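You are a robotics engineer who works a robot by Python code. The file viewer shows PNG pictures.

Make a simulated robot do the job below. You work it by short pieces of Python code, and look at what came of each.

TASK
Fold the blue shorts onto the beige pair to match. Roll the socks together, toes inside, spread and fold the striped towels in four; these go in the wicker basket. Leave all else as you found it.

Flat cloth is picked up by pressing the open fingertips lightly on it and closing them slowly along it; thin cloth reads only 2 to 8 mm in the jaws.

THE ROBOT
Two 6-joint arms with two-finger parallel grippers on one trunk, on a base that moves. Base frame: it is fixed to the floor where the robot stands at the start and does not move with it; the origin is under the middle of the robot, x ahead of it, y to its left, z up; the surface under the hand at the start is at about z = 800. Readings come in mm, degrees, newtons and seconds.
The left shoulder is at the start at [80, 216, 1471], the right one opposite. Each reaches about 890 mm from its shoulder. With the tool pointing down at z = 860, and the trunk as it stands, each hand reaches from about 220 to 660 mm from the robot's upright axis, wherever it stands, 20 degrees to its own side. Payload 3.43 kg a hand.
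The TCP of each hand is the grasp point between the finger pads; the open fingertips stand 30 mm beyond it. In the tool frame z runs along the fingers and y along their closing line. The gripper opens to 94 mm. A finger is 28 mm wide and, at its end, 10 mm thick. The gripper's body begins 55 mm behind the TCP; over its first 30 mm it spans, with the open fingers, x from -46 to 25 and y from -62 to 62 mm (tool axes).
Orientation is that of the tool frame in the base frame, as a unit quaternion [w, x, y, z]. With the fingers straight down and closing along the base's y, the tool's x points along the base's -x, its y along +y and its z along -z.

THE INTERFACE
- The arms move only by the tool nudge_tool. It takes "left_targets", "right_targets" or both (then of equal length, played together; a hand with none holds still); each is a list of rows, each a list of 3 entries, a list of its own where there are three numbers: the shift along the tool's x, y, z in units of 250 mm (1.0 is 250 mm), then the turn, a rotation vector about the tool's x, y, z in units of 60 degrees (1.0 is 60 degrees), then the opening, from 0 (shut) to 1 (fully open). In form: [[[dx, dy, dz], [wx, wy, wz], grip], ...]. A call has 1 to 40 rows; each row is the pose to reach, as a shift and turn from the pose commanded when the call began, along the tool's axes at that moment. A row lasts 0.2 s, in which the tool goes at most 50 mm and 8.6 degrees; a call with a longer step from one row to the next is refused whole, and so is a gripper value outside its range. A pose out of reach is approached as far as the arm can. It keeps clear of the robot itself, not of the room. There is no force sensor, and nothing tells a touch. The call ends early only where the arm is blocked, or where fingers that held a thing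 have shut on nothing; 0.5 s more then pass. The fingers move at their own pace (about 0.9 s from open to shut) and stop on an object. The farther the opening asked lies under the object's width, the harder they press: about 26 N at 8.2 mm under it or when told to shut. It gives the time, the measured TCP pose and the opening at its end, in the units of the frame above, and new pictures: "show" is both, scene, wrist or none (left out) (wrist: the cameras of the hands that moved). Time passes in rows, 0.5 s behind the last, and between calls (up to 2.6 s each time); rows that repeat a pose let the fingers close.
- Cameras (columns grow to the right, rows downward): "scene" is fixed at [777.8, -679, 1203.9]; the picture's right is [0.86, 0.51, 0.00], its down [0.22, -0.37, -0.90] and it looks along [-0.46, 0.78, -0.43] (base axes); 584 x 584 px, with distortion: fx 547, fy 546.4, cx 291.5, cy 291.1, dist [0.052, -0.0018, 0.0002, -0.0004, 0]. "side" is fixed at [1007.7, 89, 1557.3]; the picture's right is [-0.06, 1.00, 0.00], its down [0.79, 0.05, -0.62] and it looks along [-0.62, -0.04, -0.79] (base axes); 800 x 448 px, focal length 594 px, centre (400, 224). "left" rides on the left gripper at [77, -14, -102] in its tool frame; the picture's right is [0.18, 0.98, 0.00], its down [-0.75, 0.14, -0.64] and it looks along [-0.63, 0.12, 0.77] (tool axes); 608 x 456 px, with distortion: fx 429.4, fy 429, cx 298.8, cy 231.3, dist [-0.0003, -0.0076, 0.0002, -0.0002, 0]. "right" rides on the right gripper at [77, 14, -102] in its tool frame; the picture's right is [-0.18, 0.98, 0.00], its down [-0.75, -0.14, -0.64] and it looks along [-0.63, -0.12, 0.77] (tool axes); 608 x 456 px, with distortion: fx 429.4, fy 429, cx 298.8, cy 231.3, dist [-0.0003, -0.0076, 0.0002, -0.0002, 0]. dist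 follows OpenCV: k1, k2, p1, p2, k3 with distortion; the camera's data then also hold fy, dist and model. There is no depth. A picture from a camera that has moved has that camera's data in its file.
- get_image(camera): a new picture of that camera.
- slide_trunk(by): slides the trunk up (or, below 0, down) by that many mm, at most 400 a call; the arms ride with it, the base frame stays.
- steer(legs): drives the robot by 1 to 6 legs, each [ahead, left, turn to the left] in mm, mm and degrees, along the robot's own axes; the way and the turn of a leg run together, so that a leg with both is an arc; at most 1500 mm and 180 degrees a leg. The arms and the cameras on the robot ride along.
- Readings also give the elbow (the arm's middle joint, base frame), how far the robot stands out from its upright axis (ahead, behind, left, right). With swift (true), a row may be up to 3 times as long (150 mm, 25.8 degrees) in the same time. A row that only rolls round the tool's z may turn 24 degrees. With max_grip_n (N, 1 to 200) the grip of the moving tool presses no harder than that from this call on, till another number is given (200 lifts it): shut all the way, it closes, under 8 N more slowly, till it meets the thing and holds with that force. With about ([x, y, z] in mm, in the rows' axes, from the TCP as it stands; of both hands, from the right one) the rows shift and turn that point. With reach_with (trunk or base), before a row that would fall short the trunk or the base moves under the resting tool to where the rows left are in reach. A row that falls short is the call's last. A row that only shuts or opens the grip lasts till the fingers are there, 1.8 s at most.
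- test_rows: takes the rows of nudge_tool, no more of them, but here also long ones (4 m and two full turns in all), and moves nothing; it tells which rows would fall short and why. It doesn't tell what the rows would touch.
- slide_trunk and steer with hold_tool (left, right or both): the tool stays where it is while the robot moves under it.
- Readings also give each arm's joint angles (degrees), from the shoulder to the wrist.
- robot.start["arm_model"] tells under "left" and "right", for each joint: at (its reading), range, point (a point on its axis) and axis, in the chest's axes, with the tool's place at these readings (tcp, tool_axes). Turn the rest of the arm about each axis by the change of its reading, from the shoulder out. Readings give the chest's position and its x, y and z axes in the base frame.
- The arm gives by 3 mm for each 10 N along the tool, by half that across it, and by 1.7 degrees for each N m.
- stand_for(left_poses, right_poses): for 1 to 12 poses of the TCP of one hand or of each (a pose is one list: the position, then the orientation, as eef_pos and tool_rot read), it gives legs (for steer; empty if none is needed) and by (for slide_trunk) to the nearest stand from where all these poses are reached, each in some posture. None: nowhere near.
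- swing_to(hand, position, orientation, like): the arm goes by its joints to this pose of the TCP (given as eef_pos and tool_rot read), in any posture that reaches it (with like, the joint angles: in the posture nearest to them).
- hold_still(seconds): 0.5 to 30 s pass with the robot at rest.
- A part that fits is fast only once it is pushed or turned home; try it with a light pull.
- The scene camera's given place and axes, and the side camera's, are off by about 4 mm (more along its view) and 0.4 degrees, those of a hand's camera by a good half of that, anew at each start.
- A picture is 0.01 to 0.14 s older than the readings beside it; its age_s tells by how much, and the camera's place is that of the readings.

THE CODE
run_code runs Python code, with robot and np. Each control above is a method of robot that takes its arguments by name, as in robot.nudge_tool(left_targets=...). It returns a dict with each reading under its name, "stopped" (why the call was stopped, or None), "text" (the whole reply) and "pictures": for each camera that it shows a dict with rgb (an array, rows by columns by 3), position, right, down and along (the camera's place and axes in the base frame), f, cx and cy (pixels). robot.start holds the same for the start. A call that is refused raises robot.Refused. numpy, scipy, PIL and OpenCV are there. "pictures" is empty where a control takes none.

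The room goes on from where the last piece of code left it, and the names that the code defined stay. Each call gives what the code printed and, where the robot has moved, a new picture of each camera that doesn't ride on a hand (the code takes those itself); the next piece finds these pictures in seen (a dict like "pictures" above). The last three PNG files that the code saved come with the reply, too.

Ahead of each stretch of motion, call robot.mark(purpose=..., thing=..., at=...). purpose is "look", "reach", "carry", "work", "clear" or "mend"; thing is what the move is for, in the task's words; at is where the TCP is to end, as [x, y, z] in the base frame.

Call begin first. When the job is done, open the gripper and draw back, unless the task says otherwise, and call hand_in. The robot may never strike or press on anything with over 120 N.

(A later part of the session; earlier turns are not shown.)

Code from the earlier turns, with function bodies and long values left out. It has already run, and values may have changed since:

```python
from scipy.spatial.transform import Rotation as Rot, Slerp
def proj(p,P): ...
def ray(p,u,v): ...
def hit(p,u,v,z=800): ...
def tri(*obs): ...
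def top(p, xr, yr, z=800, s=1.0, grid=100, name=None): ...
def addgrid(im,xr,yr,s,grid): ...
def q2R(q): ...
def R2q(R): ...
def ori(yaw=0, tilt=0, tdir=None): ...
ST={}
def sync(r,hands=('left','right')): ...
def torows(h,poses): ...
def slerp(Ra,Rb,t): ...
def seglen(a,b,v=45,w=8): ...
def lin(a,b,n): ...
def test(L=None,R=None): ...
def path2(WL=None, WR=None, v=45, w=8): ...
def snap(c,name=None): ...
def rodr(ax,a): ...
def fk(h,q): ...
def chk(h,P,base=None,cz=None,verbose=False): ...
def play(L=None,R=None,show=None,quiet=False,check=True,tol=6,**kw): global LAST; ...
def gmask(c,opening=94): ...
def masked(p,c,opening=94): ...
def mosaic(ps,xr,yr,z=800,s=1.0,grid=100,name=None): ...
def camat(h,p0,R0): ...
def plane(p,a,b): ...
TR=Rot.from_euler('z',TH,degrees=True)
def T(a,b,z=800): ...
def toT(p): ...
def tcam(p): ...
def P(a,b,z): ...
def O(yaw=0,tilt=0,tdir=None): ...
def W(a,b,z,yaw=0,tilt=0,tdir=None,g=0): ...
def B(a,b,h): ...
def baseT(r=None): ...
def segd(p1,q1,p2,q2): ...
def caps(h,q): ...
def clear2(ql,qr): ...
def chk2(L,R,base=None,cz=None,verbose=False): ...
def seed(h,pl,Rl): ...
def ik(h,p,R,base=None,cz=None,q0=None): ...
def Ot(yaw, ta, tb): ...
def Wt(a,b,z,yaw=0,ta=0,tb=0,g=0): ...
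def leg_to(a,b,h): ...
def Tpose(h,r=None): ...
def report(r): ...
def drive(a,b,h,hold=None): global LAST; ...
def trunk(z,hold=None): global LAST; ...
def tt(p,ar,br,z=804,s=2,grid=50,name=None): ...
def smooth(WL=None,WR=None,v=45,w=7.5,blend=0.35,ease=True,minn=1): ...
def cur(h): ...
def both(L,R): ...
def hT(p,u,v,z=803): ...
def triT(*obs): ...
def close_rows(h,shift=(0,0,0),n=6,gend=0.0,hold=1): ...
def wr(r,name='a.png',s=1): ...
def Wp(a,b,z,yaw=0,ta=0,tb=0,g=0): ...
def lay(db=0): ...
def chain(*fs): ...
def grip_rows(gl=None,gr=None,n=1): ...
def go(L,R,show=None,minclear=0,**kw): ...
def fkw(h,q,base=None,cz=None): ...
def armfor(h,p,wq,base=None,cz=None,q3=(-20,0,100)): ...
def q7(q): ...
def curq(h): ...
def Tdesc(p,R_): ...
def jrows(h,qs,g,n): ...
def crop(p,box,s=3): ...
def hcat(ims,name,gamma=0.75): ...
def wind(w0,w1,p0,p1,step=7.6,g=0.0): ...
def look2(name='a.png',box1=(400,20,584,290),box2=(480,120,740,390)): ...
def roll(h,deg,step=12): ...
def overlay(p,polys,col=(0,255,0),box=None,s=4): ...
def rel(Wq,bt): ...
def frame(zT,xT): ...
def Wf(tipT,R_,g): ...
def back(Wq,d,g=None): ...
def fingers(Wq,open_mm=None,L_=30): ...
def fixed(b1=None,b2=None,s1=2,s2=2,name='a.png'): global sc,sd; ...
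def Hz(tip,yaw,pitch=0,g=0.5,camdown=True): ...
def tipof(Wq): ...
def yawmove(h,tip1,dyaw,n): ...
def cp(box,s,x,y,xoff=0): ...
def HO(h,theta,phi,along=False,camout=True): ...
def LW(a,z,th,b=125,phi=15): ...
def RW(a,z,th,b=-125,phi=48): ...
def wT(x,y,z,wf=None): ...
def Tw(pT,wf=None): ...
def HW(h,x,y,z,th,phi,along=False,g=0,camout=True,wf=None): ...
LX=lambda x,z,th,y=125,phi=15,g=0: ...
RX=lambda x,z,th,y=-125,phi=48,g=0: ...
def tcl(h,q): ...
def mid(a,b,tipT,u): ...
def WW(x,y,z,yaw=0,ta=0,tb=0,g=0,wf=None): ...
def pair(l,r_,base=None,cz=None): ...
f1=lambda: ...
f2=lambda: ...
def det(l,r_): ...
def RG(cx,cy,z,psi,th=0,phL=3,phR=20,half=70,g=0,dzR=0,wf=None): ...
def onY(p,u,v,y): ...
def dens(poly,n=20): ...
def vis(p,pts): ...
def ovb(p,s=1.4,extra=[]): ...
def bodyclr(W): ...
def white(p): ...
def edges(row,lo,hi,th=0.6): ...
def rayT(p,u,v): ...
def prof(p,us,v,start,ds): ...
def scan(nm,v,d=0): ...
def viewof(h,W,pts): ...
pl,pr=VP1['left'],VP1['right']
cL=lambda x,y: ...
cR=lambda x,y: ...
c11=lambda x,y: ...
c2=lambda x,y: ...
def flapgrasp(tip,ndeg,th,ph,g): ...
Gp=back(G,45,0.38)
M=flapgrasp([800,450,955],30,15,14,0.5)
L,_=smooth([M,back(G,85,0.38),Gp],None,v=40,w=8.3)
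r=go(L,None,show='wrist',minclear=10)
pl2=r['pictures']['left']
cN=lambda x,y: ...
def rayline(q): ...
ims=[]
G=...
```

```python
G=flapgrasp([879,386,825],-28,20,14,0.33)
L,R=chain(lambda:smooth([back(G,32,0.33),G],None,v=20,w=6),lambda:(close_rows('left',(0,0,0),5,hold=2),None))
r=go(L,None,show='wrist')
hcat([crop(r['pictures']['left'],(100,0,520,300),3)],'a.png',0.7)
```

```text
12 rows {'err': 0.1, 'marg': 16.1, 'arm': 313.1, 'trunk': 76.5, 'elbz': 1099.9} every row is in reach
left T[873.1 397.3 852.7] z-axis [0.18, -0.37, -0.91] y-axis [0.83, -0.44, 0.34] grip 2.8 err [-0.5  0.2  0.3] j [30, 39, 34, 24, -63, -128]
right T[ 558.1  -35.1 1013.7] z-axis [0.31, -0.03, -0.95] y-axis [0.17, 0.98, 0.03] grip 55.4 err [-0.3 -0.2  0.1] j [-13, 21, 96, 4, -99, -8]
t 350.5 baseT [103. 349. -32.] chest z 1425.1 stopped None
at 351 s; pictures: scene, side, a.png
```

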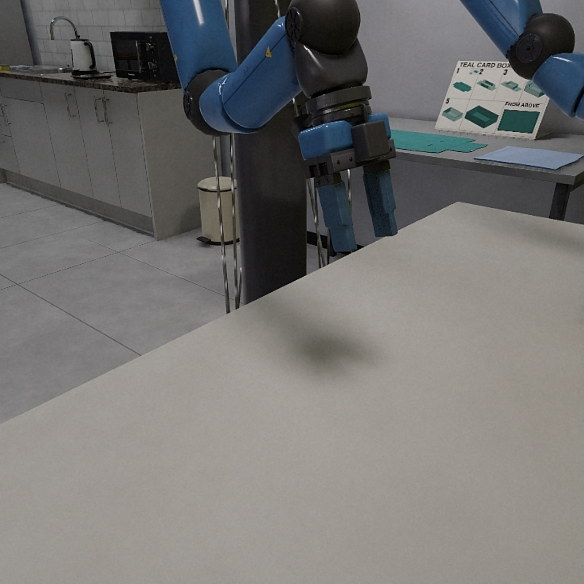

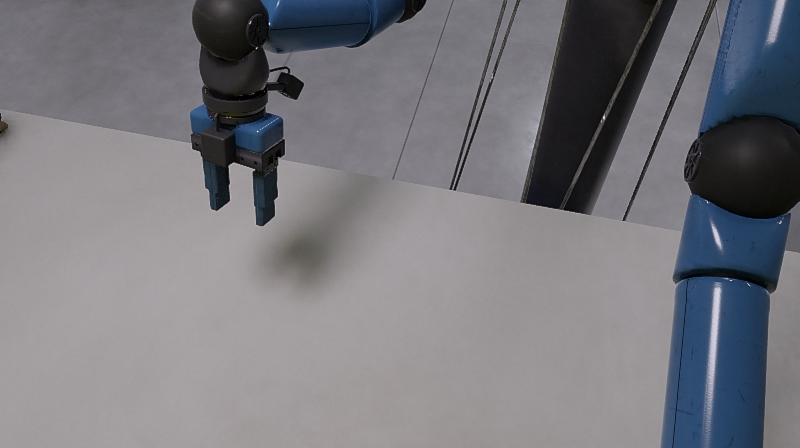

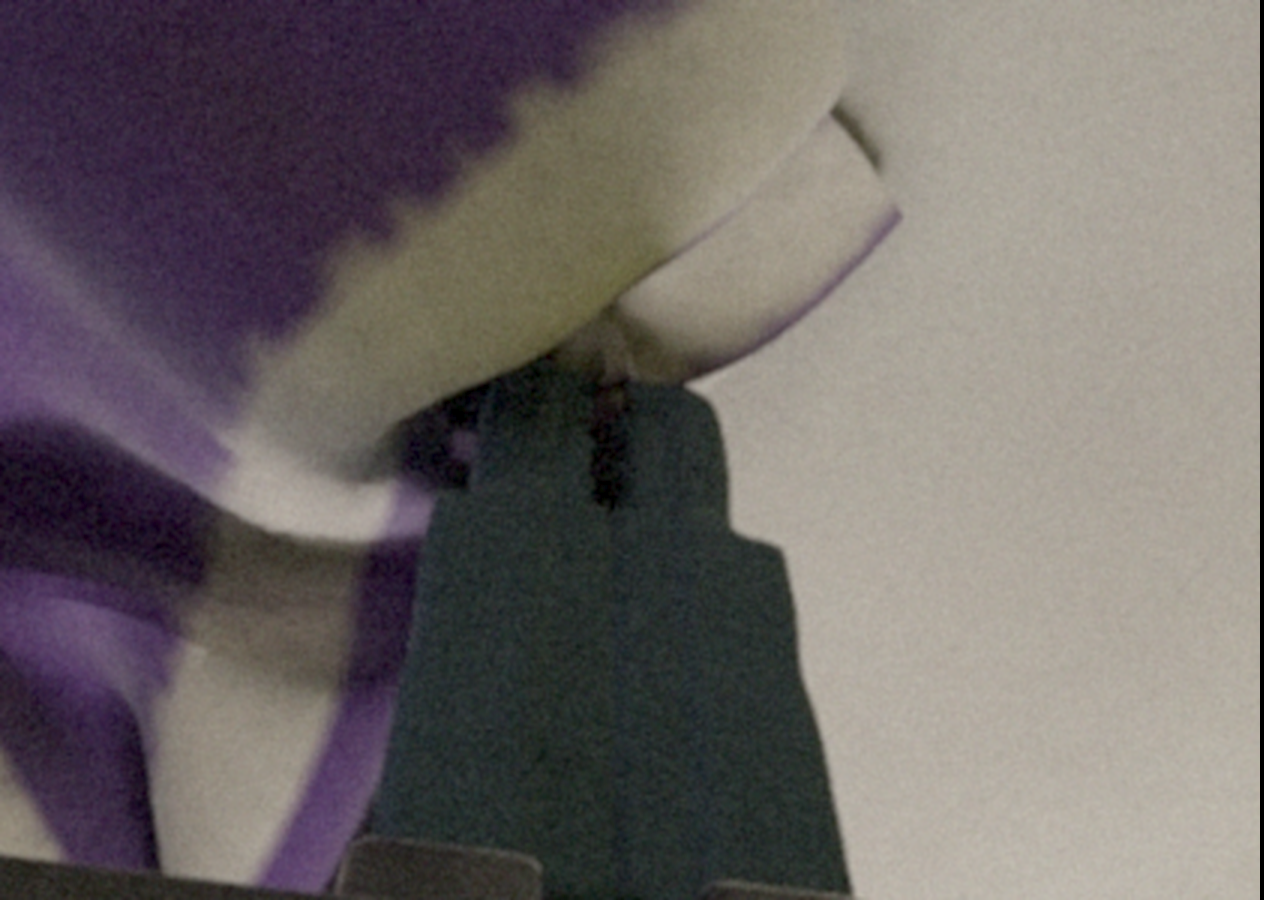

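```python
wf=list(baseT())
H0=HW('left',504,45,1280,18,68,True,0,wf=wf)
W1=Wf([850,372,925],G[1],0)
W2=Wf([715,275,1110],slerp(G[1],H0[1],0.62),0)
Rr=HW('right',470,-230,1040,5,70,False,0.55,wf=wf)
r0=cur('right')
Rm=lambda u,p:Wf(wT(*p,wf),slerp(r0[1],Rr[1],u),0.55)
L,R=smooth([W1,W2,H0],[Rm(0.2,(575,-120,990)),Rm(0.6,(520,-200,1015)),Rr],v=42,w=8)
print(len(L),chk2(L,R),pair(H0,Rr)); t=test(L,R)
```

```text
26 {'err': 102.3, 'marg': 0.0, 'arm': 314.0, 'trunk': 76.8, 'elbz': 1072.9} L[   7   27  120   78 -107  126] e0 m8 R[  32   15   87   74 -115  -92] e36 m0 clr[315.  87.]
left hand would fall short: row 9, 10, 11, 12, 13, 14, 15, 16, 17, 18, 19, 20, 21, 22, 23, 24, 25, 26 (row 9: joint 5 at its end (1 is at the shoulder); short by 3.0 mm and 1.0 degrees; another posture of the arm reaches the last pose; with reach_with the robot looks for a place from which the rows are in reach)
right hand would fall short: row 23, 24, 25, 26 (row 23: joint 5 at its end (1 is at the shoulder); short by 4.0 mm and 2.0 degrees; the last pose is in reach with the trunk moved by -500.0 mm; with reach_with the robot looks for a place from which the rows are in reach)
at 351 s; pictures: scene, side
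```

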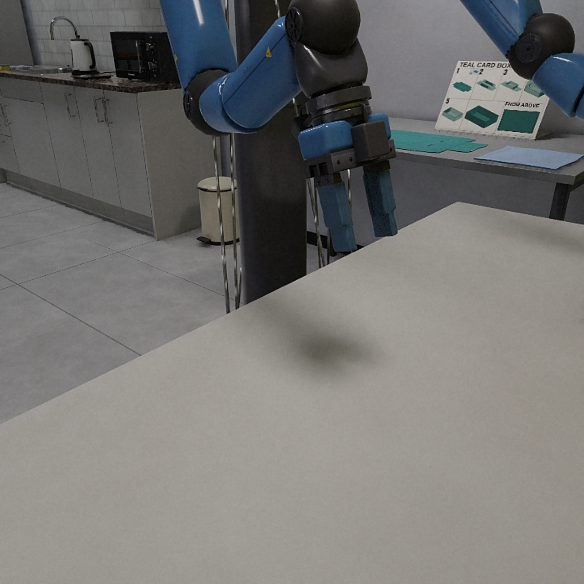

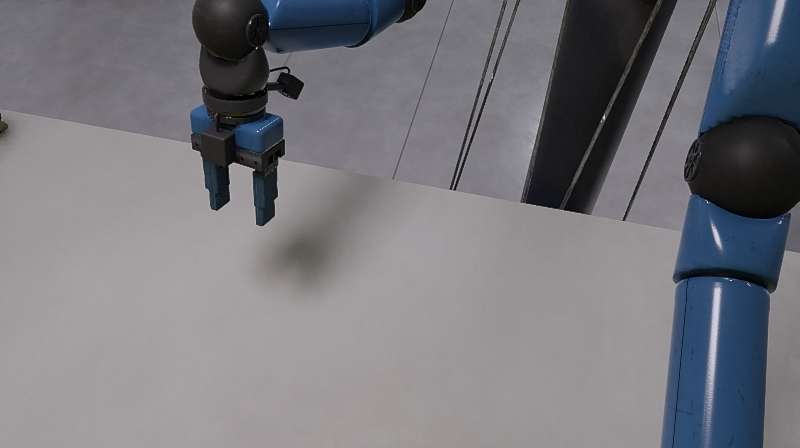

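```python
print(np.round(Tw(np.array(tipof(G)),wf)))
H0=HW('left',510,40,1280,25,66,True,0,wf=wf)
WL=[WW(610,410,915,-72,24,-12,0,wf=wf),WW(595,300,1010,-10,30,-15,0,wf=wf),WW(560,165,1130,60,36,-32,0,wf=wf),H0]
Rr=HW('right',500,-215,1040,40,60,False,0.55,wf=wf)
WR=[Rm(0.1,(590,-95,988)),Rm(0.4,(560,-150,1000)),Rm(0.75,(525,-195,1020)),Rr]
for a,b in zip(WL,WR): print(pair(a,b))
L,R=smooth(WL,WR,v=42,w=8.2)
print(len(L),chk2(L,R)); t=test(L,R)
```

```text
[638. 443. 825.]
L[  29   24   76   22  -84 -100] e0 m31 R[-10  16 102   8 -95 -18] e0 m20 clr[315.  76.]
L[ 20  15 104  24 -94 -23] e0 m21 R[  6   5 112  29 -87 -54] e0 m28 clr[315.  75.]
L[  11   12  125   37 -100   69] e0 m15 R[ 23   3 108  57 -93 -98] e0 m22 clr[315.  77.]
L[   6   26  122   74 -106  120] e0 m9 R[  30    8   99   71 -106 -122] e0 m9 clr[315.  82.]
27 {'err': 0.1, 'marg': 5.1, 'arm': 313.4, 'trunk': 74.6, 'elbz': 1064.7}
every row is in reach
at 351 s; pictures: scene, side
```

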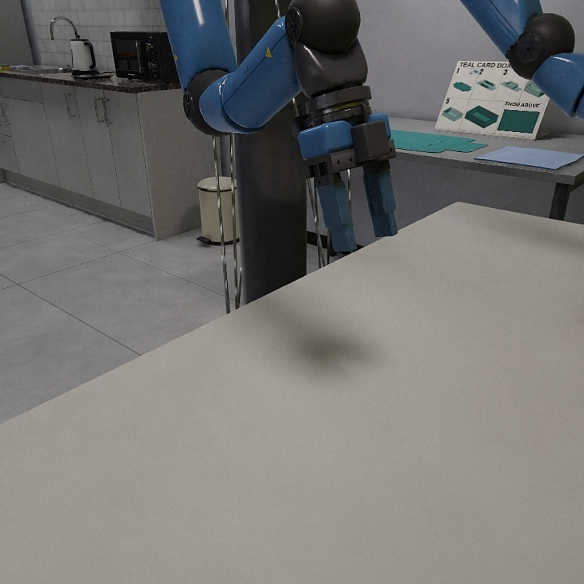

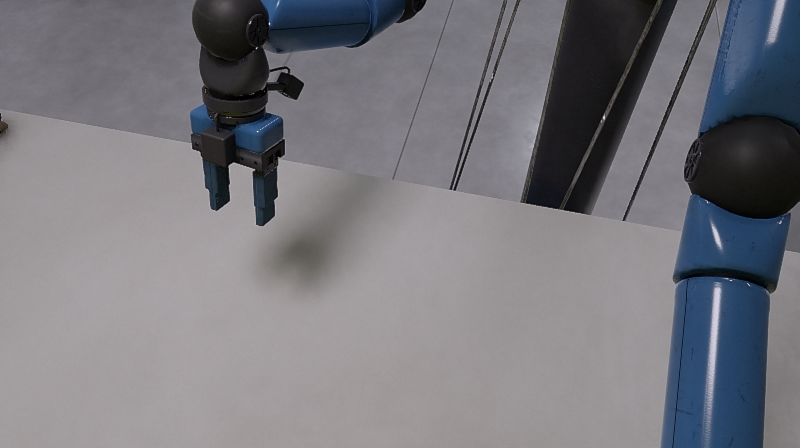

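```python
Rr=HW('right',505,-185,1035,28,52,False,0.55,wf=wf)
WR=[Rm(0.1,(590,-95,988)),Rm(0.4,(560,-140,1000)),Rm(0.75,(528,-175,1018)),Rr]
L,R=smooth(WL,WR,v=42,w=8.2)
robot.mark(purpose='carry',thing='purple striped towel (lift to spread it)',at=[float(v) for v in HW('left',510,40,1280,25,66,True,0,wf=[104,40,0])[0]])
r=go(L,R,minclear=10)
if r['left_grip']>1.5 if 'left_grip' in r else True:
    r=drive(104,40,0)
fixed((250,0,584,450),(100,0,550,448),2,2)
```

```text
27 rows {'err': 0.1, 'marg': 5.1, 'arm': 297.4, 'trunk': 76.3, 'elbz': 1067.6} every row is in reach
left T[ 566.   137.6 1291.3] z-axis [-0.34, -0.86, -0.37] y-axis [-0.77, 0.48, -0.42] grip 2.6 err [-0.9 -1.   0.2] j [6, 26, 122, 74, -106, 120]
right T[ 412.8  -92.  1051.3] z-axis [0.66, 0.51, -0.54] y-axis [-0.75, 0.47, -0.47] grip 52.4 err [-0.6 -1.1 -0. ] j [23, 7, 106, 60, -105, -105]
t 356.3 baseT [103. 349. -32.] chest z 1425.1 stopped None
left T[ 606.1  107.7 1291.5] z-axis [0.17, -0.91, -0.37] y-axis [-0.91, 0.0, -0.42] grip 2.6 err [0. 0. 0.] j [6, 26, 122, 74, -106, 120]
right T[ 597.6 -168.2 1052.6] z-axis [0.29, 0.79, -0.55] y-axis [-0.88, 0.0, -0.47] grip 52.4 err [0. 0. 0.] j [23, 7, 107, 60, -105, -105]
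t 358.7 baseT [103.5  39.6  -0.1] chest z 1425.1 stopped None
at 359 s; pictures: scene, side, a.png
```

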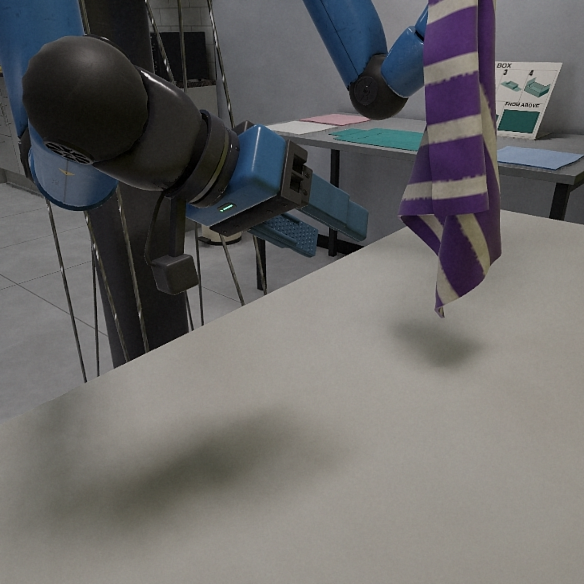

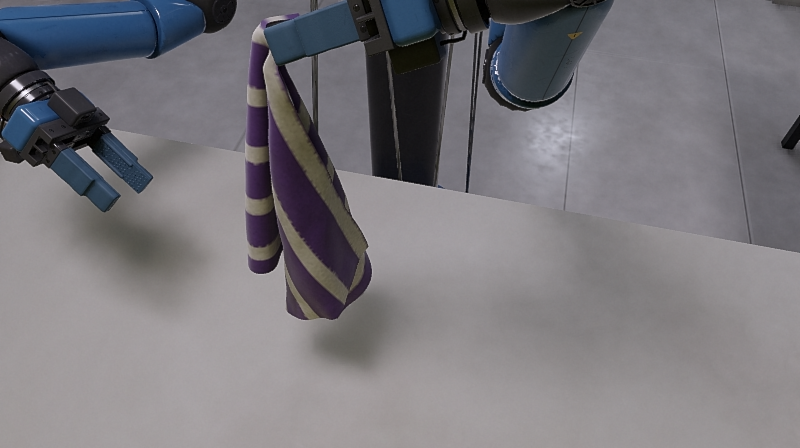

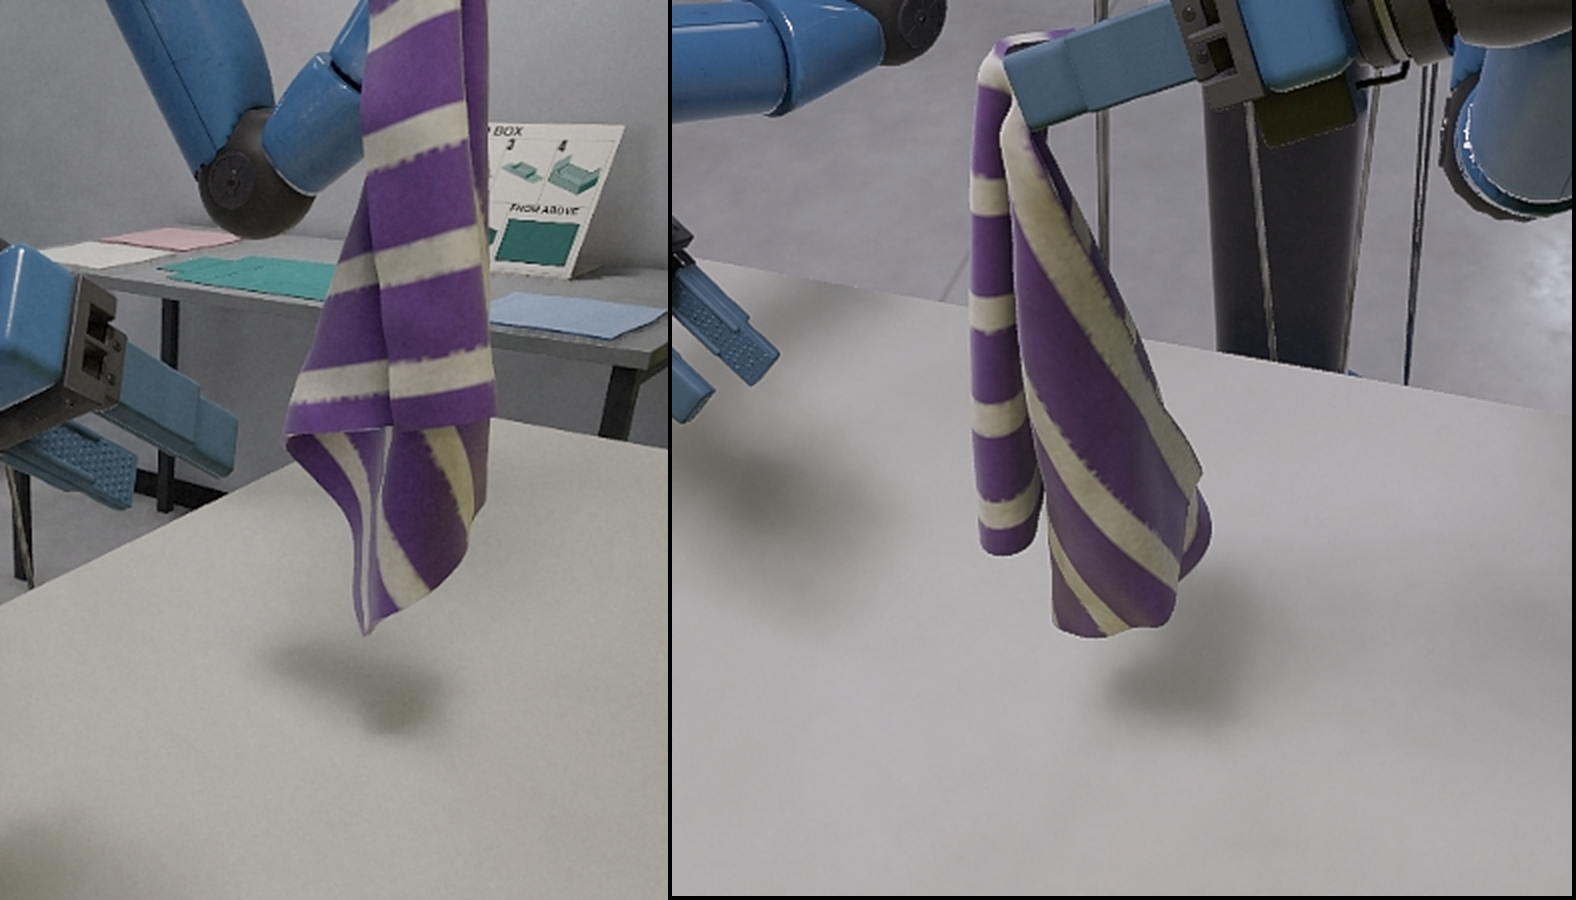

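```python
r=robot.hold_still(seconds=1.5); LAST=r
sc=snap('scene'); sd=snap('side'); pr=snap('right'); pl=snap('left')
hcat([crop(sc,(385,0,520,330),3.2),crop(sd,(230,0,390,330),3.2)],'a.png',0.75)
hcat([crop(pl,(0,0,608,456),1.4),crop(pr,(0,0,608,456),1.6)],'b.png',0.7)
```

```text
at 364 s; pictures: scene, side, a.png, b.png
```

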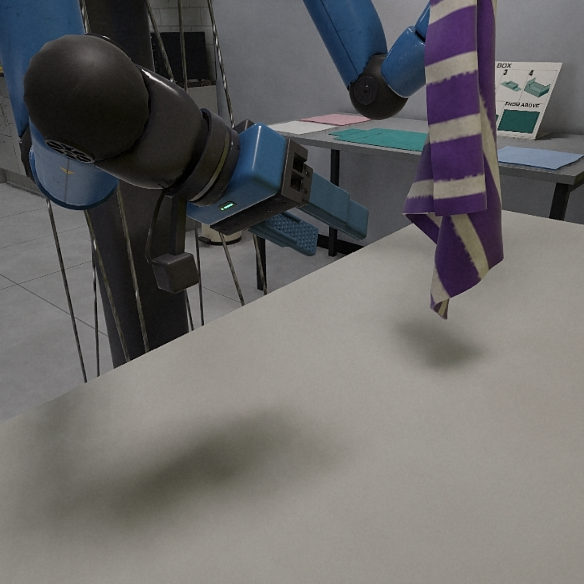

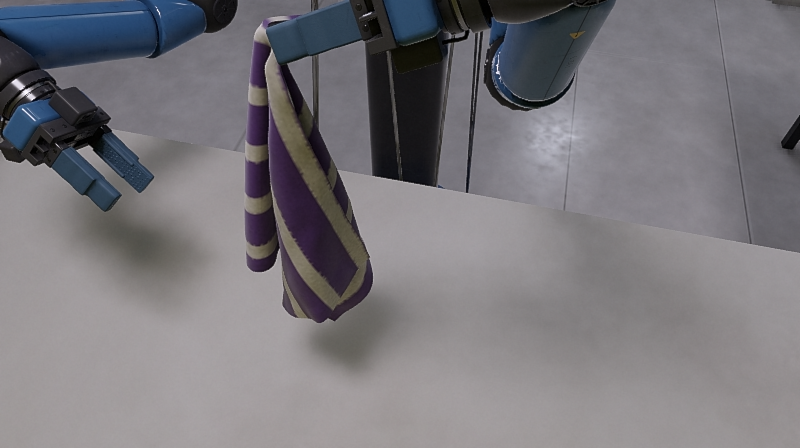

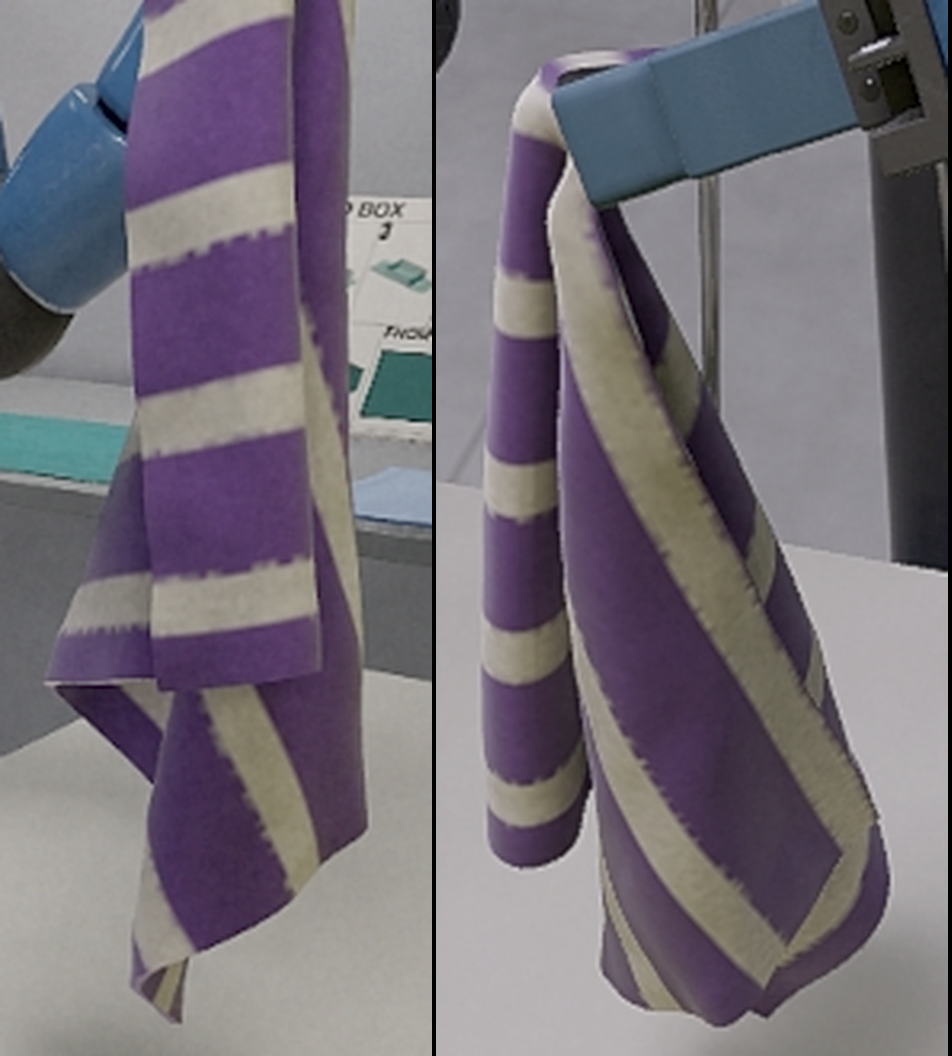

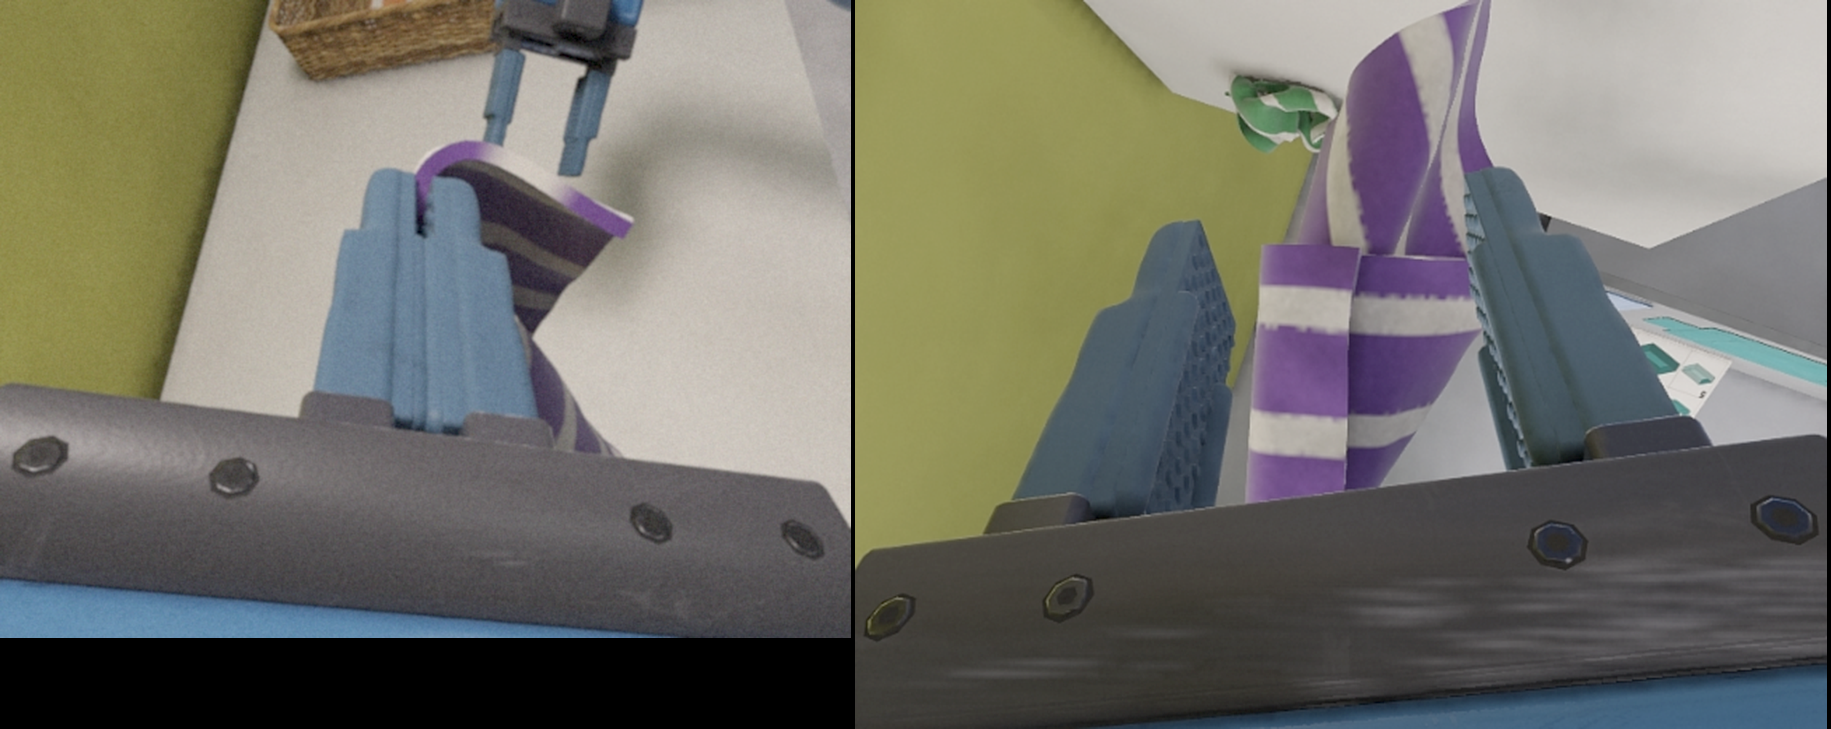

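```python
bs=(395,150,500,230); br=(240,130,400,240); bd=(235,220,295,285)
hcat([crop(sc,bs,6.5),crop(pr,br,4.5),crop(sd,bd,7)],'a.png',0.7)
cS=lambda x,y:(sc,*cp((385,0),3.2,x,y)); cRr=lambda x,y:(pr,*cp((0,0),1.6,x,y,855)); cD=lambda x,y:(sd,*cp((230,0),3.2,x,y,436))
for nm,obs in (('corner',[cS(158,690),cRr(1358,247)]),('edge stripe lo',[cS(155,638),cRr(1353,288)]),('edge stripe2',[cS(143,457),cRr(1348,421)]),('U end',[cS(321,668),cRr(1262,245)]),('U side',[cS(321,668),cD(520,866)])):
    X,res=triT(*obs); print(nm,np.round(X),res)
print([np.round(onY(sc,*cp((385,0),3.2,48,683),y)) for y in (0,20,40,60)])
def onB(p,u,v,b):
    c=toT(np.array(p['position'])); d=TR.inv().apply(ray(p,u,v)) if 'ray' in globals() else None
    return np.round(c+d*(b-c[1])/d[1])
```

```text
corner [ 623.   18. 1016.] [2.2 2.2]
edge stripe lo [ 619.   19. 1034.] [1.8 1.8]
edge stripe2 [ 601.   29. 1093.] [0.4 0.4]
U end [ 671.   37. 1028.] [2.4 2.4]
U side [ 671.   34. 1031.] [0.3 0.3]
[array([ 478.,    0., 1012.]), array([ 471.,   20., 1005.]), array([463.,  40., 999.]), array([456.,  60., 992.])]
at 364 s; pictures: a.png
```

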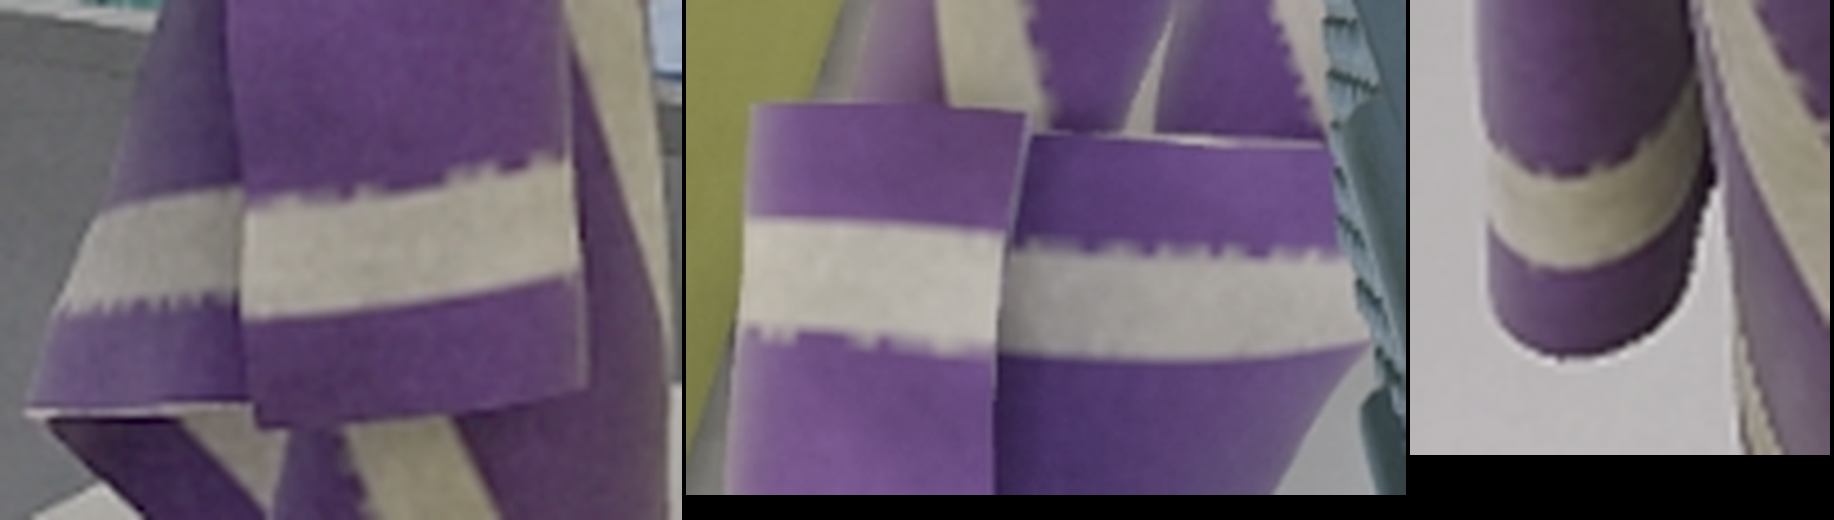

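```python
def hg(tip,yaw,pitchup,g,roll=0):
    z=[np.cos(np.radians(pitchup))*np.cos(np.radians(yaw)),np.cos(np.radians(pitchup))*np.sin(np.radians(yaw)),np.sin(np.radians(pitchup))]
    return Wf(tip,frame(z,[0,0,1])*Rot.from_euler('z',roll,degrees=True),g)
for yaw,pu in ((10,8),(15,8),(15,0),(22,5)):
    G2=hg([642,20,1039],yaw,pu,0.36); print(yaw,pu,pair(cur('left'),G2),'|',pair(cur('left'),back(G2,70,0.36))[-60:])
G2=hg([642,20,1039],14,5,0.38); Gp=back(G2,60,0.38)
print(np.degrees((ST['right'][1].inv()*G2[1]).magnitude()))
_,R=smooth(None,[Wf([560,-70,1035],slerp(ST['right'][1],G2[1],0.7),0.45),Gp],v=40,w=8.3)
print(len(R),chk2(*both(None,R),verbose=True)); t=test(None,R)
```

```text
10 8 L[   6   26  123   74 -106  120] e0 m9 R[ -34  -12   98 -116  -27  -65] e0 m48 clr[196.  68.] | e0 m9 R[ -42  -21  104 -115  -35  -65] e0 m43 clr[189.  57.]
15 8 L[   6   26  123   74 -106  120] e0 m9 R[ -30  -13   99 -128  -19  -53] e0 m36 clr[200.  69.] | e0 m9 R[ -35  -23  105 -127  -26  -53] e0 m37 clr[203.  65.]
15 0 L[   6   26  123   74 -106  120] e0 m9 R[-30 -14 106 -82 -15 -98] e0 m41 clr[179.  70.] |  120] e0 m9 R[-36 -24 114 -92 -21 -88] e0 m33 clr[195.  68.]
22 5 L[   6   26  123   74 -106  120] e0 m9 R[ -24  -14  102 -161   -7  -19] e0 m3 clr[198.  68.] |  e0 m9 R[ -25  -25  109 -164  -11  -16] e0 m0 clr[220.  72.]
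138.80831835913236
[   6.    26.   122.7   74.3 -106.1  120.1] 0.1 [  22.4    5.6  109.3   58.1 -103.8 -107.5] 0.0 290 80
[   6.    26.   122.7   74.3 -106.1  120.1] 0.1 [  20.7    2.7  114.1   53.9 -100.9 -112.6] 0.0 276 76
[   6.    26.   122.7   74.3 -106.1  120.1] 0.1 [  18.7   -0.5  118.5   49.8  -97.2 -117.7] 0.0 263 72
[   6.    26.   122.7   74.3 -106.1  120.1] 0.1 [  16.4   -3.8  122.5   45.6  -92.8 -122.9] 0.0 251 69
[   6.    26.   122.7   74.3 -106.1  120.1] 0.1 [  13.8   -7.4  125.9   41.4  -87.5 -128. ] 0.0 241 62
[   6.    26.   122.7   74.3 -106.1  120.1] 0.1 [  10.9  -11.   128.7   37.2  -81.3 -132.9] 0.0 234 53
[   6.    26.   122.7   74.3 -106.1  120.1] 0.1 [   7.4  -14.7  130.9   32.9  -74.2 -137.5] 0.0 228 49
[   6.    26.   122.7   74.3 -106.1  120.1] 0.1 [   3.6  -18.4  132.3   28.6  -66.3 -141.5] 0.0 225 49
[   6.    26.   122.7   74.3 -106.1  120.1] 0.1 [  -0.6  -21.8  133.    23.8  -57.7 -144.6] 0.0 224 54
[   6.    26.   122.7   74.3 -106.1  120.1] 0.1 [  -5.3  -24.9  132.9   18.1  -48.7 -146.5] 0.0 225 59
[   6.    26.   122.7   74.3 -106.1  120.1] 0.1 [ -10.2  -27.5  132.    10.8  -39.7 -146.4] 0.1 228 64
[   6.    26.   122.7   74.3 -106.1  120.1] 0.1 [ -15.6  -29.   130.2    0.1  -31.4 -142.5] 0.2 232 67
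[   6.    26.   122.7   74.3 -106.1  120.1] 0.1 [ -21.   -29.4  127.3  -16.3  -24.8 -132.8] 0.0 235 71
[   6.    26.   122.7   74.3 -106.1  120.1] 0.1 [ -26.   -28.6  123.6  -38.3  -20.8 -117.5] 0.1 228 72
[   6.    26.   122.7   74.3 -106.1  120.1] 0.1 [-30.1 -27.  119.3 -62.9 -19.5 -99.7] 0.0 216 71
[   6.    26.   122.7   74.3 -106.1  120.1] 0.1 [-33.1 -25.1 114.7 -85.6 -20.3 -83.9] 0.1 207 70
[   6.    26.   122.7   74.3 -106.1  120.1] 0.1 [ -35.2  -22.9  109.7 -104.9  -22.4  -71.7] 0.0 200 67
[   6.    26.   122.7   74.3 -106.1  120.1] 0.1 [ -35.9  -21.7  107.2 -113.1  -23.8  -67. ] 0.0 197 65
18 {'err': 0.2, 'marg': 8.9, 'arm': 197.3, 'trunk': 48.7, 'elbz': 1061.1}
every row is in reach
at 366 s; pictures: scene, side
```

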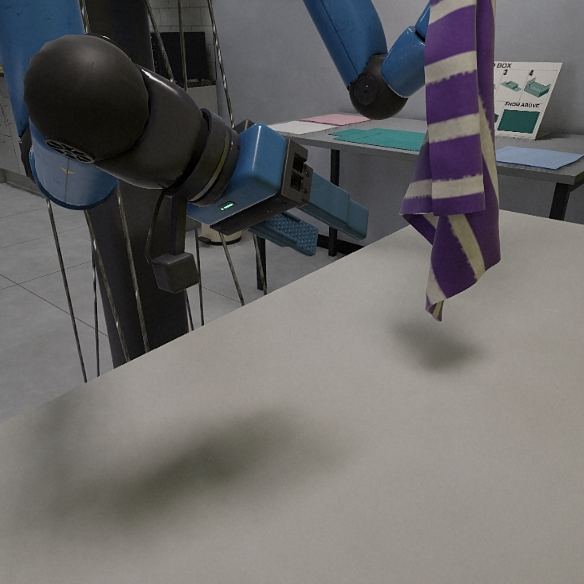

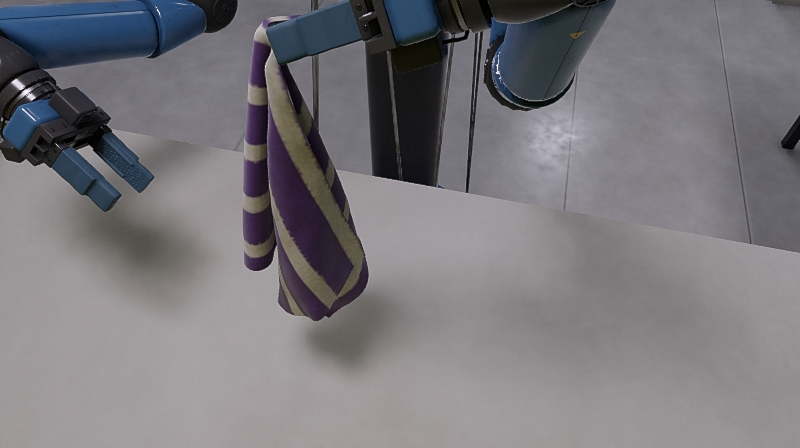

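```python
G2=hg([642,20,1039],14,0,0.38,180); Gp=back(G2,60,0.38)
print(np.degrees((ST['right'][1].inv()*G2[1]).magnitude()))
_,R=smooth(None,[Wf([562,-60,1036],slerp(ST['right'][1],G2[1],0.7),0.45),Gp],v=35,w=7)
robot.mark(purpose='reach',thing='purple striped towel (second corner)',at=[float(v) for v in G2[0]])
r=go(None,R,show='wrist',minclear=10)
pr=r['pictures']['right']; sc=snap('scene'); sd=snap('side')
hcat([overlay(pr,list(fingers(G2)),box=(130,0,480,300),s=3),crop(sc,(340,130,520,280),4)],'a.png',0.9)
```

```text
78.93131853885028
13 rows {'err': 0.3, 'marg': 8.9, 'arm': 188.3, 'trunk': 32.0, 'elbz': 1061.2} right hand would fall short: row 11, 12, 13 (row 11: the arm can't take that pose from this posture; short by 4.0 mm and 1.0 degrees; another posture of the arm reaches the last pose; with reach_with the robot looks for a place from which the rows are in reach)
Traceback (most recent call last):
  File "code144", line 5, in <module>
    r=go(None,R,show='wrist',minclear=10)
  File "code38", line 17, in go
    if 'every row' not in t['text'] or c['arm']<minclear: raise RuntimeError('not played')
                                                          ^^^^^^^^^^^^^^^^^^^^^^^^^^^^^^^^
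RuntimeError: not played
at 366 s; pictures: scene, side
```

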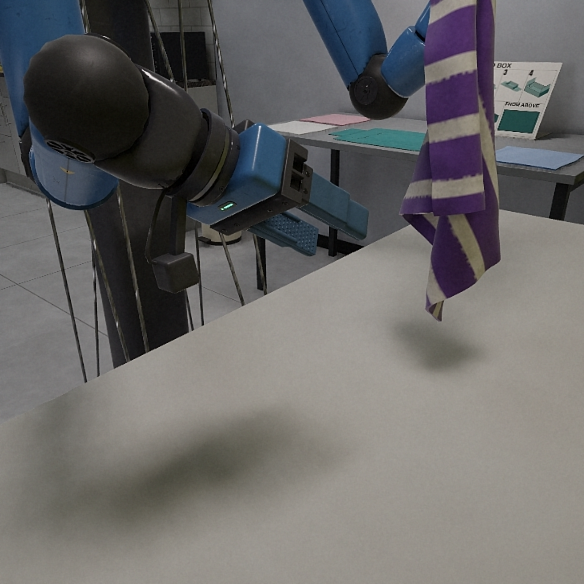

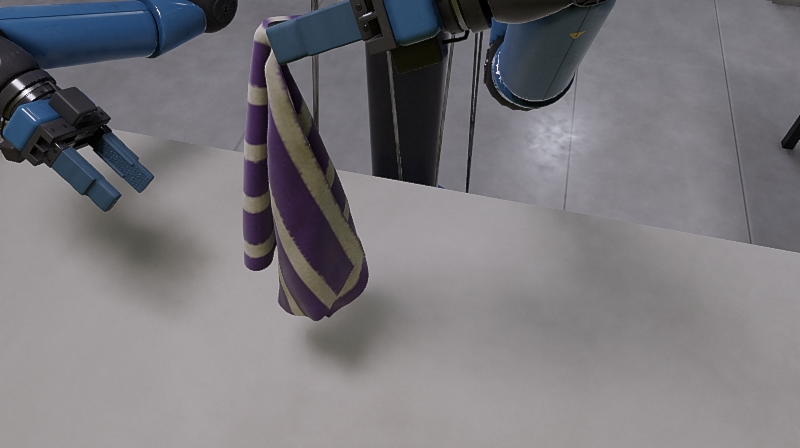

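```python
for yaw,pu in ((10,-4),(6,-4),(12,-8)):
    G2=hg([642,20,1039],yaw,pu,0.38,180); Gp=back(G2,60,0.38)
    M=hg([568,-45,1025],yaw+12,-24,0.45,180)
    _,R=smooth(None,[M,Gp],v=35,w=7); R2=R+lin(Gp,G2,4)
    print(yaw,pu,len(R)); chk2(*both(None,R2[5:]),verbose=(yaw==10)); t=test(None,R2)
```

```text
10 -4 15
[   6.    26.   122.7   74.3 -106.1  120.1] 0.1 [ 14.  -13.7 122.5  54.7 -72.4 -75.4] 0.0 263 46
[   6.    26.   122.7   74.3 -106.1  120.1] 0.1 [ 10.2 -17.2 124.6  51.3 -64.8 -68.4] 0.0 256 43
[   6.    26.   122.7   74.3 -106.1  120.1] 0.1 [  5.3 -20.3 126.3  46.2 -56.8 -59.6] 0.1 250 46
[   6.    26.   122.7   74.3 -106.1  120.1] 0.1 [ -0.6 -22.9 127.7  38.5 -48.9 -47.9] 0.1 243 54
[   6.    26.   122.7   74.3 -106.1  120.1] 0.1 [ -7.6 -24.8 128.7  26.8 -42.1 -32.1] 0.0 236 61
[   6.    26.   122.7   74.3 -106.1  120.1] 0.1 [-15.2 -25.8 128.4  11.7 -35.5 -13.6] 0.0 228 67
[   6.    26.   122.7   74.3 -106.1  120.1] 0.1 [-23.3 -25.9 126.3  -9.1 -29.1   8.9] 0.0 221 71
[   6.    26.   122.7   74.3 -106.1  120.1] 0.1 [-31.  -24.8 122.5 -37.8 -25.7  38. ] 0.0 202 69
[   6.    26.   122.7   74.3 -106.1  120.1] 0.1 [-37.8 -22.6 117.8 -65.3 -28.7  65.4] 0.0 184 64
[   6.    26.   122.7   74.3 -106.1  120.1] 0.1 [-40.8 -21.2 115.2 -75.6 -31.7  75.6] 0.0 175 62
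[   6.    26.   122.7   74.3 -106.1  120.1] 0.1 [-39.  -19.1 113.5 -74.  -30.1  73.9] 0.0 178 64
[   6.    26.   122.7   74.3 -106.1  120.1] 0.1 [-37.3 -17.  111.7 -72.5 -28.6  72.3] 0.0 182 66
[   6.    26.   122.7   74.3 -106.1  120.1] 0.1 [-35.8 -14.8 109.8 -71.1 -27.2  70.9] 0.0 187 68
[   6.    26.   122.7   74.3 -106.1  120.1] 0.1 [-34.5 -12.7 107.8 -69.8 -26.   69.5] 0.0 189 70
every row is in reach
6 -4 15
every row is in reach
12 -8 14
every row is in reach
at 366 s; pictures: scene, side
```

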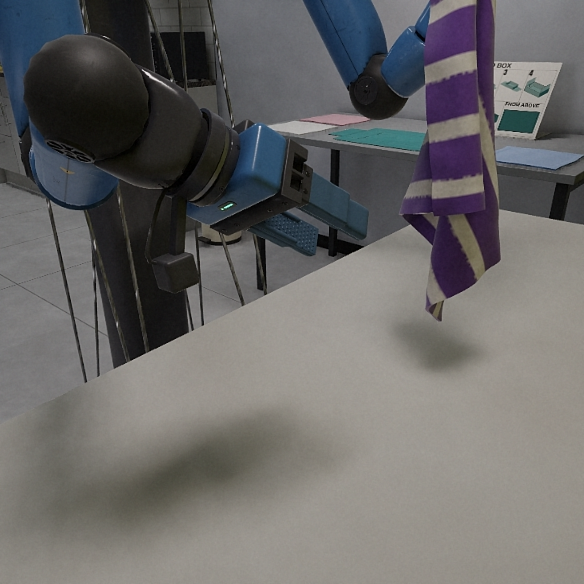

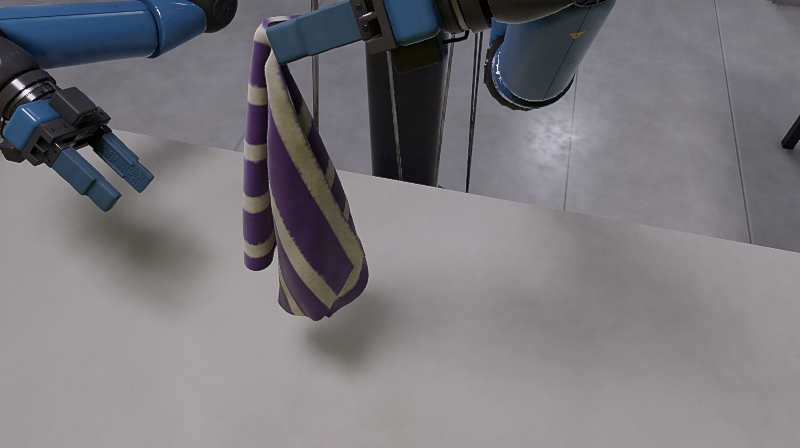

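```python
G2=hg([642,19,1039],10,-4,0.38,180); Gp=back(G2,58,0.38); M=hg([568,-45,1025],22,-24,0.45,180)
_,R=smooth(None,[M,Gp],v=35,w=7)
r=go(None,R,show='wrist',minclear=10)
pr=r['pictures']['right']; sc=snap('scene'); sd=snap('side')
hcat([overlay(pr,list(fingers(G2)),box=(130,0,480,300),s=3),crop(sc,(340,130,520,280),4)],'a.png',0.9)
```

```text
15 rows {'err': 0.1, 'marg': 8.9, 'arm': 176.0, 'trunk': 42.6, 'elbz': 1061.0} every row is in reach
left T[ 607.9  105.2 1290.9] z-axis [0.17, -0.91, -0.37] y-axis [-0.91, 0.0, -0.42] grip 2.6 err [ 1.8 -2.5 -0.6] j [6, 26, 122, 74, -106, 120]
right T[ 557.3    2.  1044.6] z-axis [0.98, 0.17, -0.07] y-axis [-0.17, 0.99, -0.0] grip 35.8 err [ 1.7 -1.7 -0.5] j [-40, -21, 115, -75, -31, 75]
t 369.6 baseT [103.7  39.2  -0.1] chest z 1425.1 stopped None
at 370 s; pictures: scene, side, a.png
```

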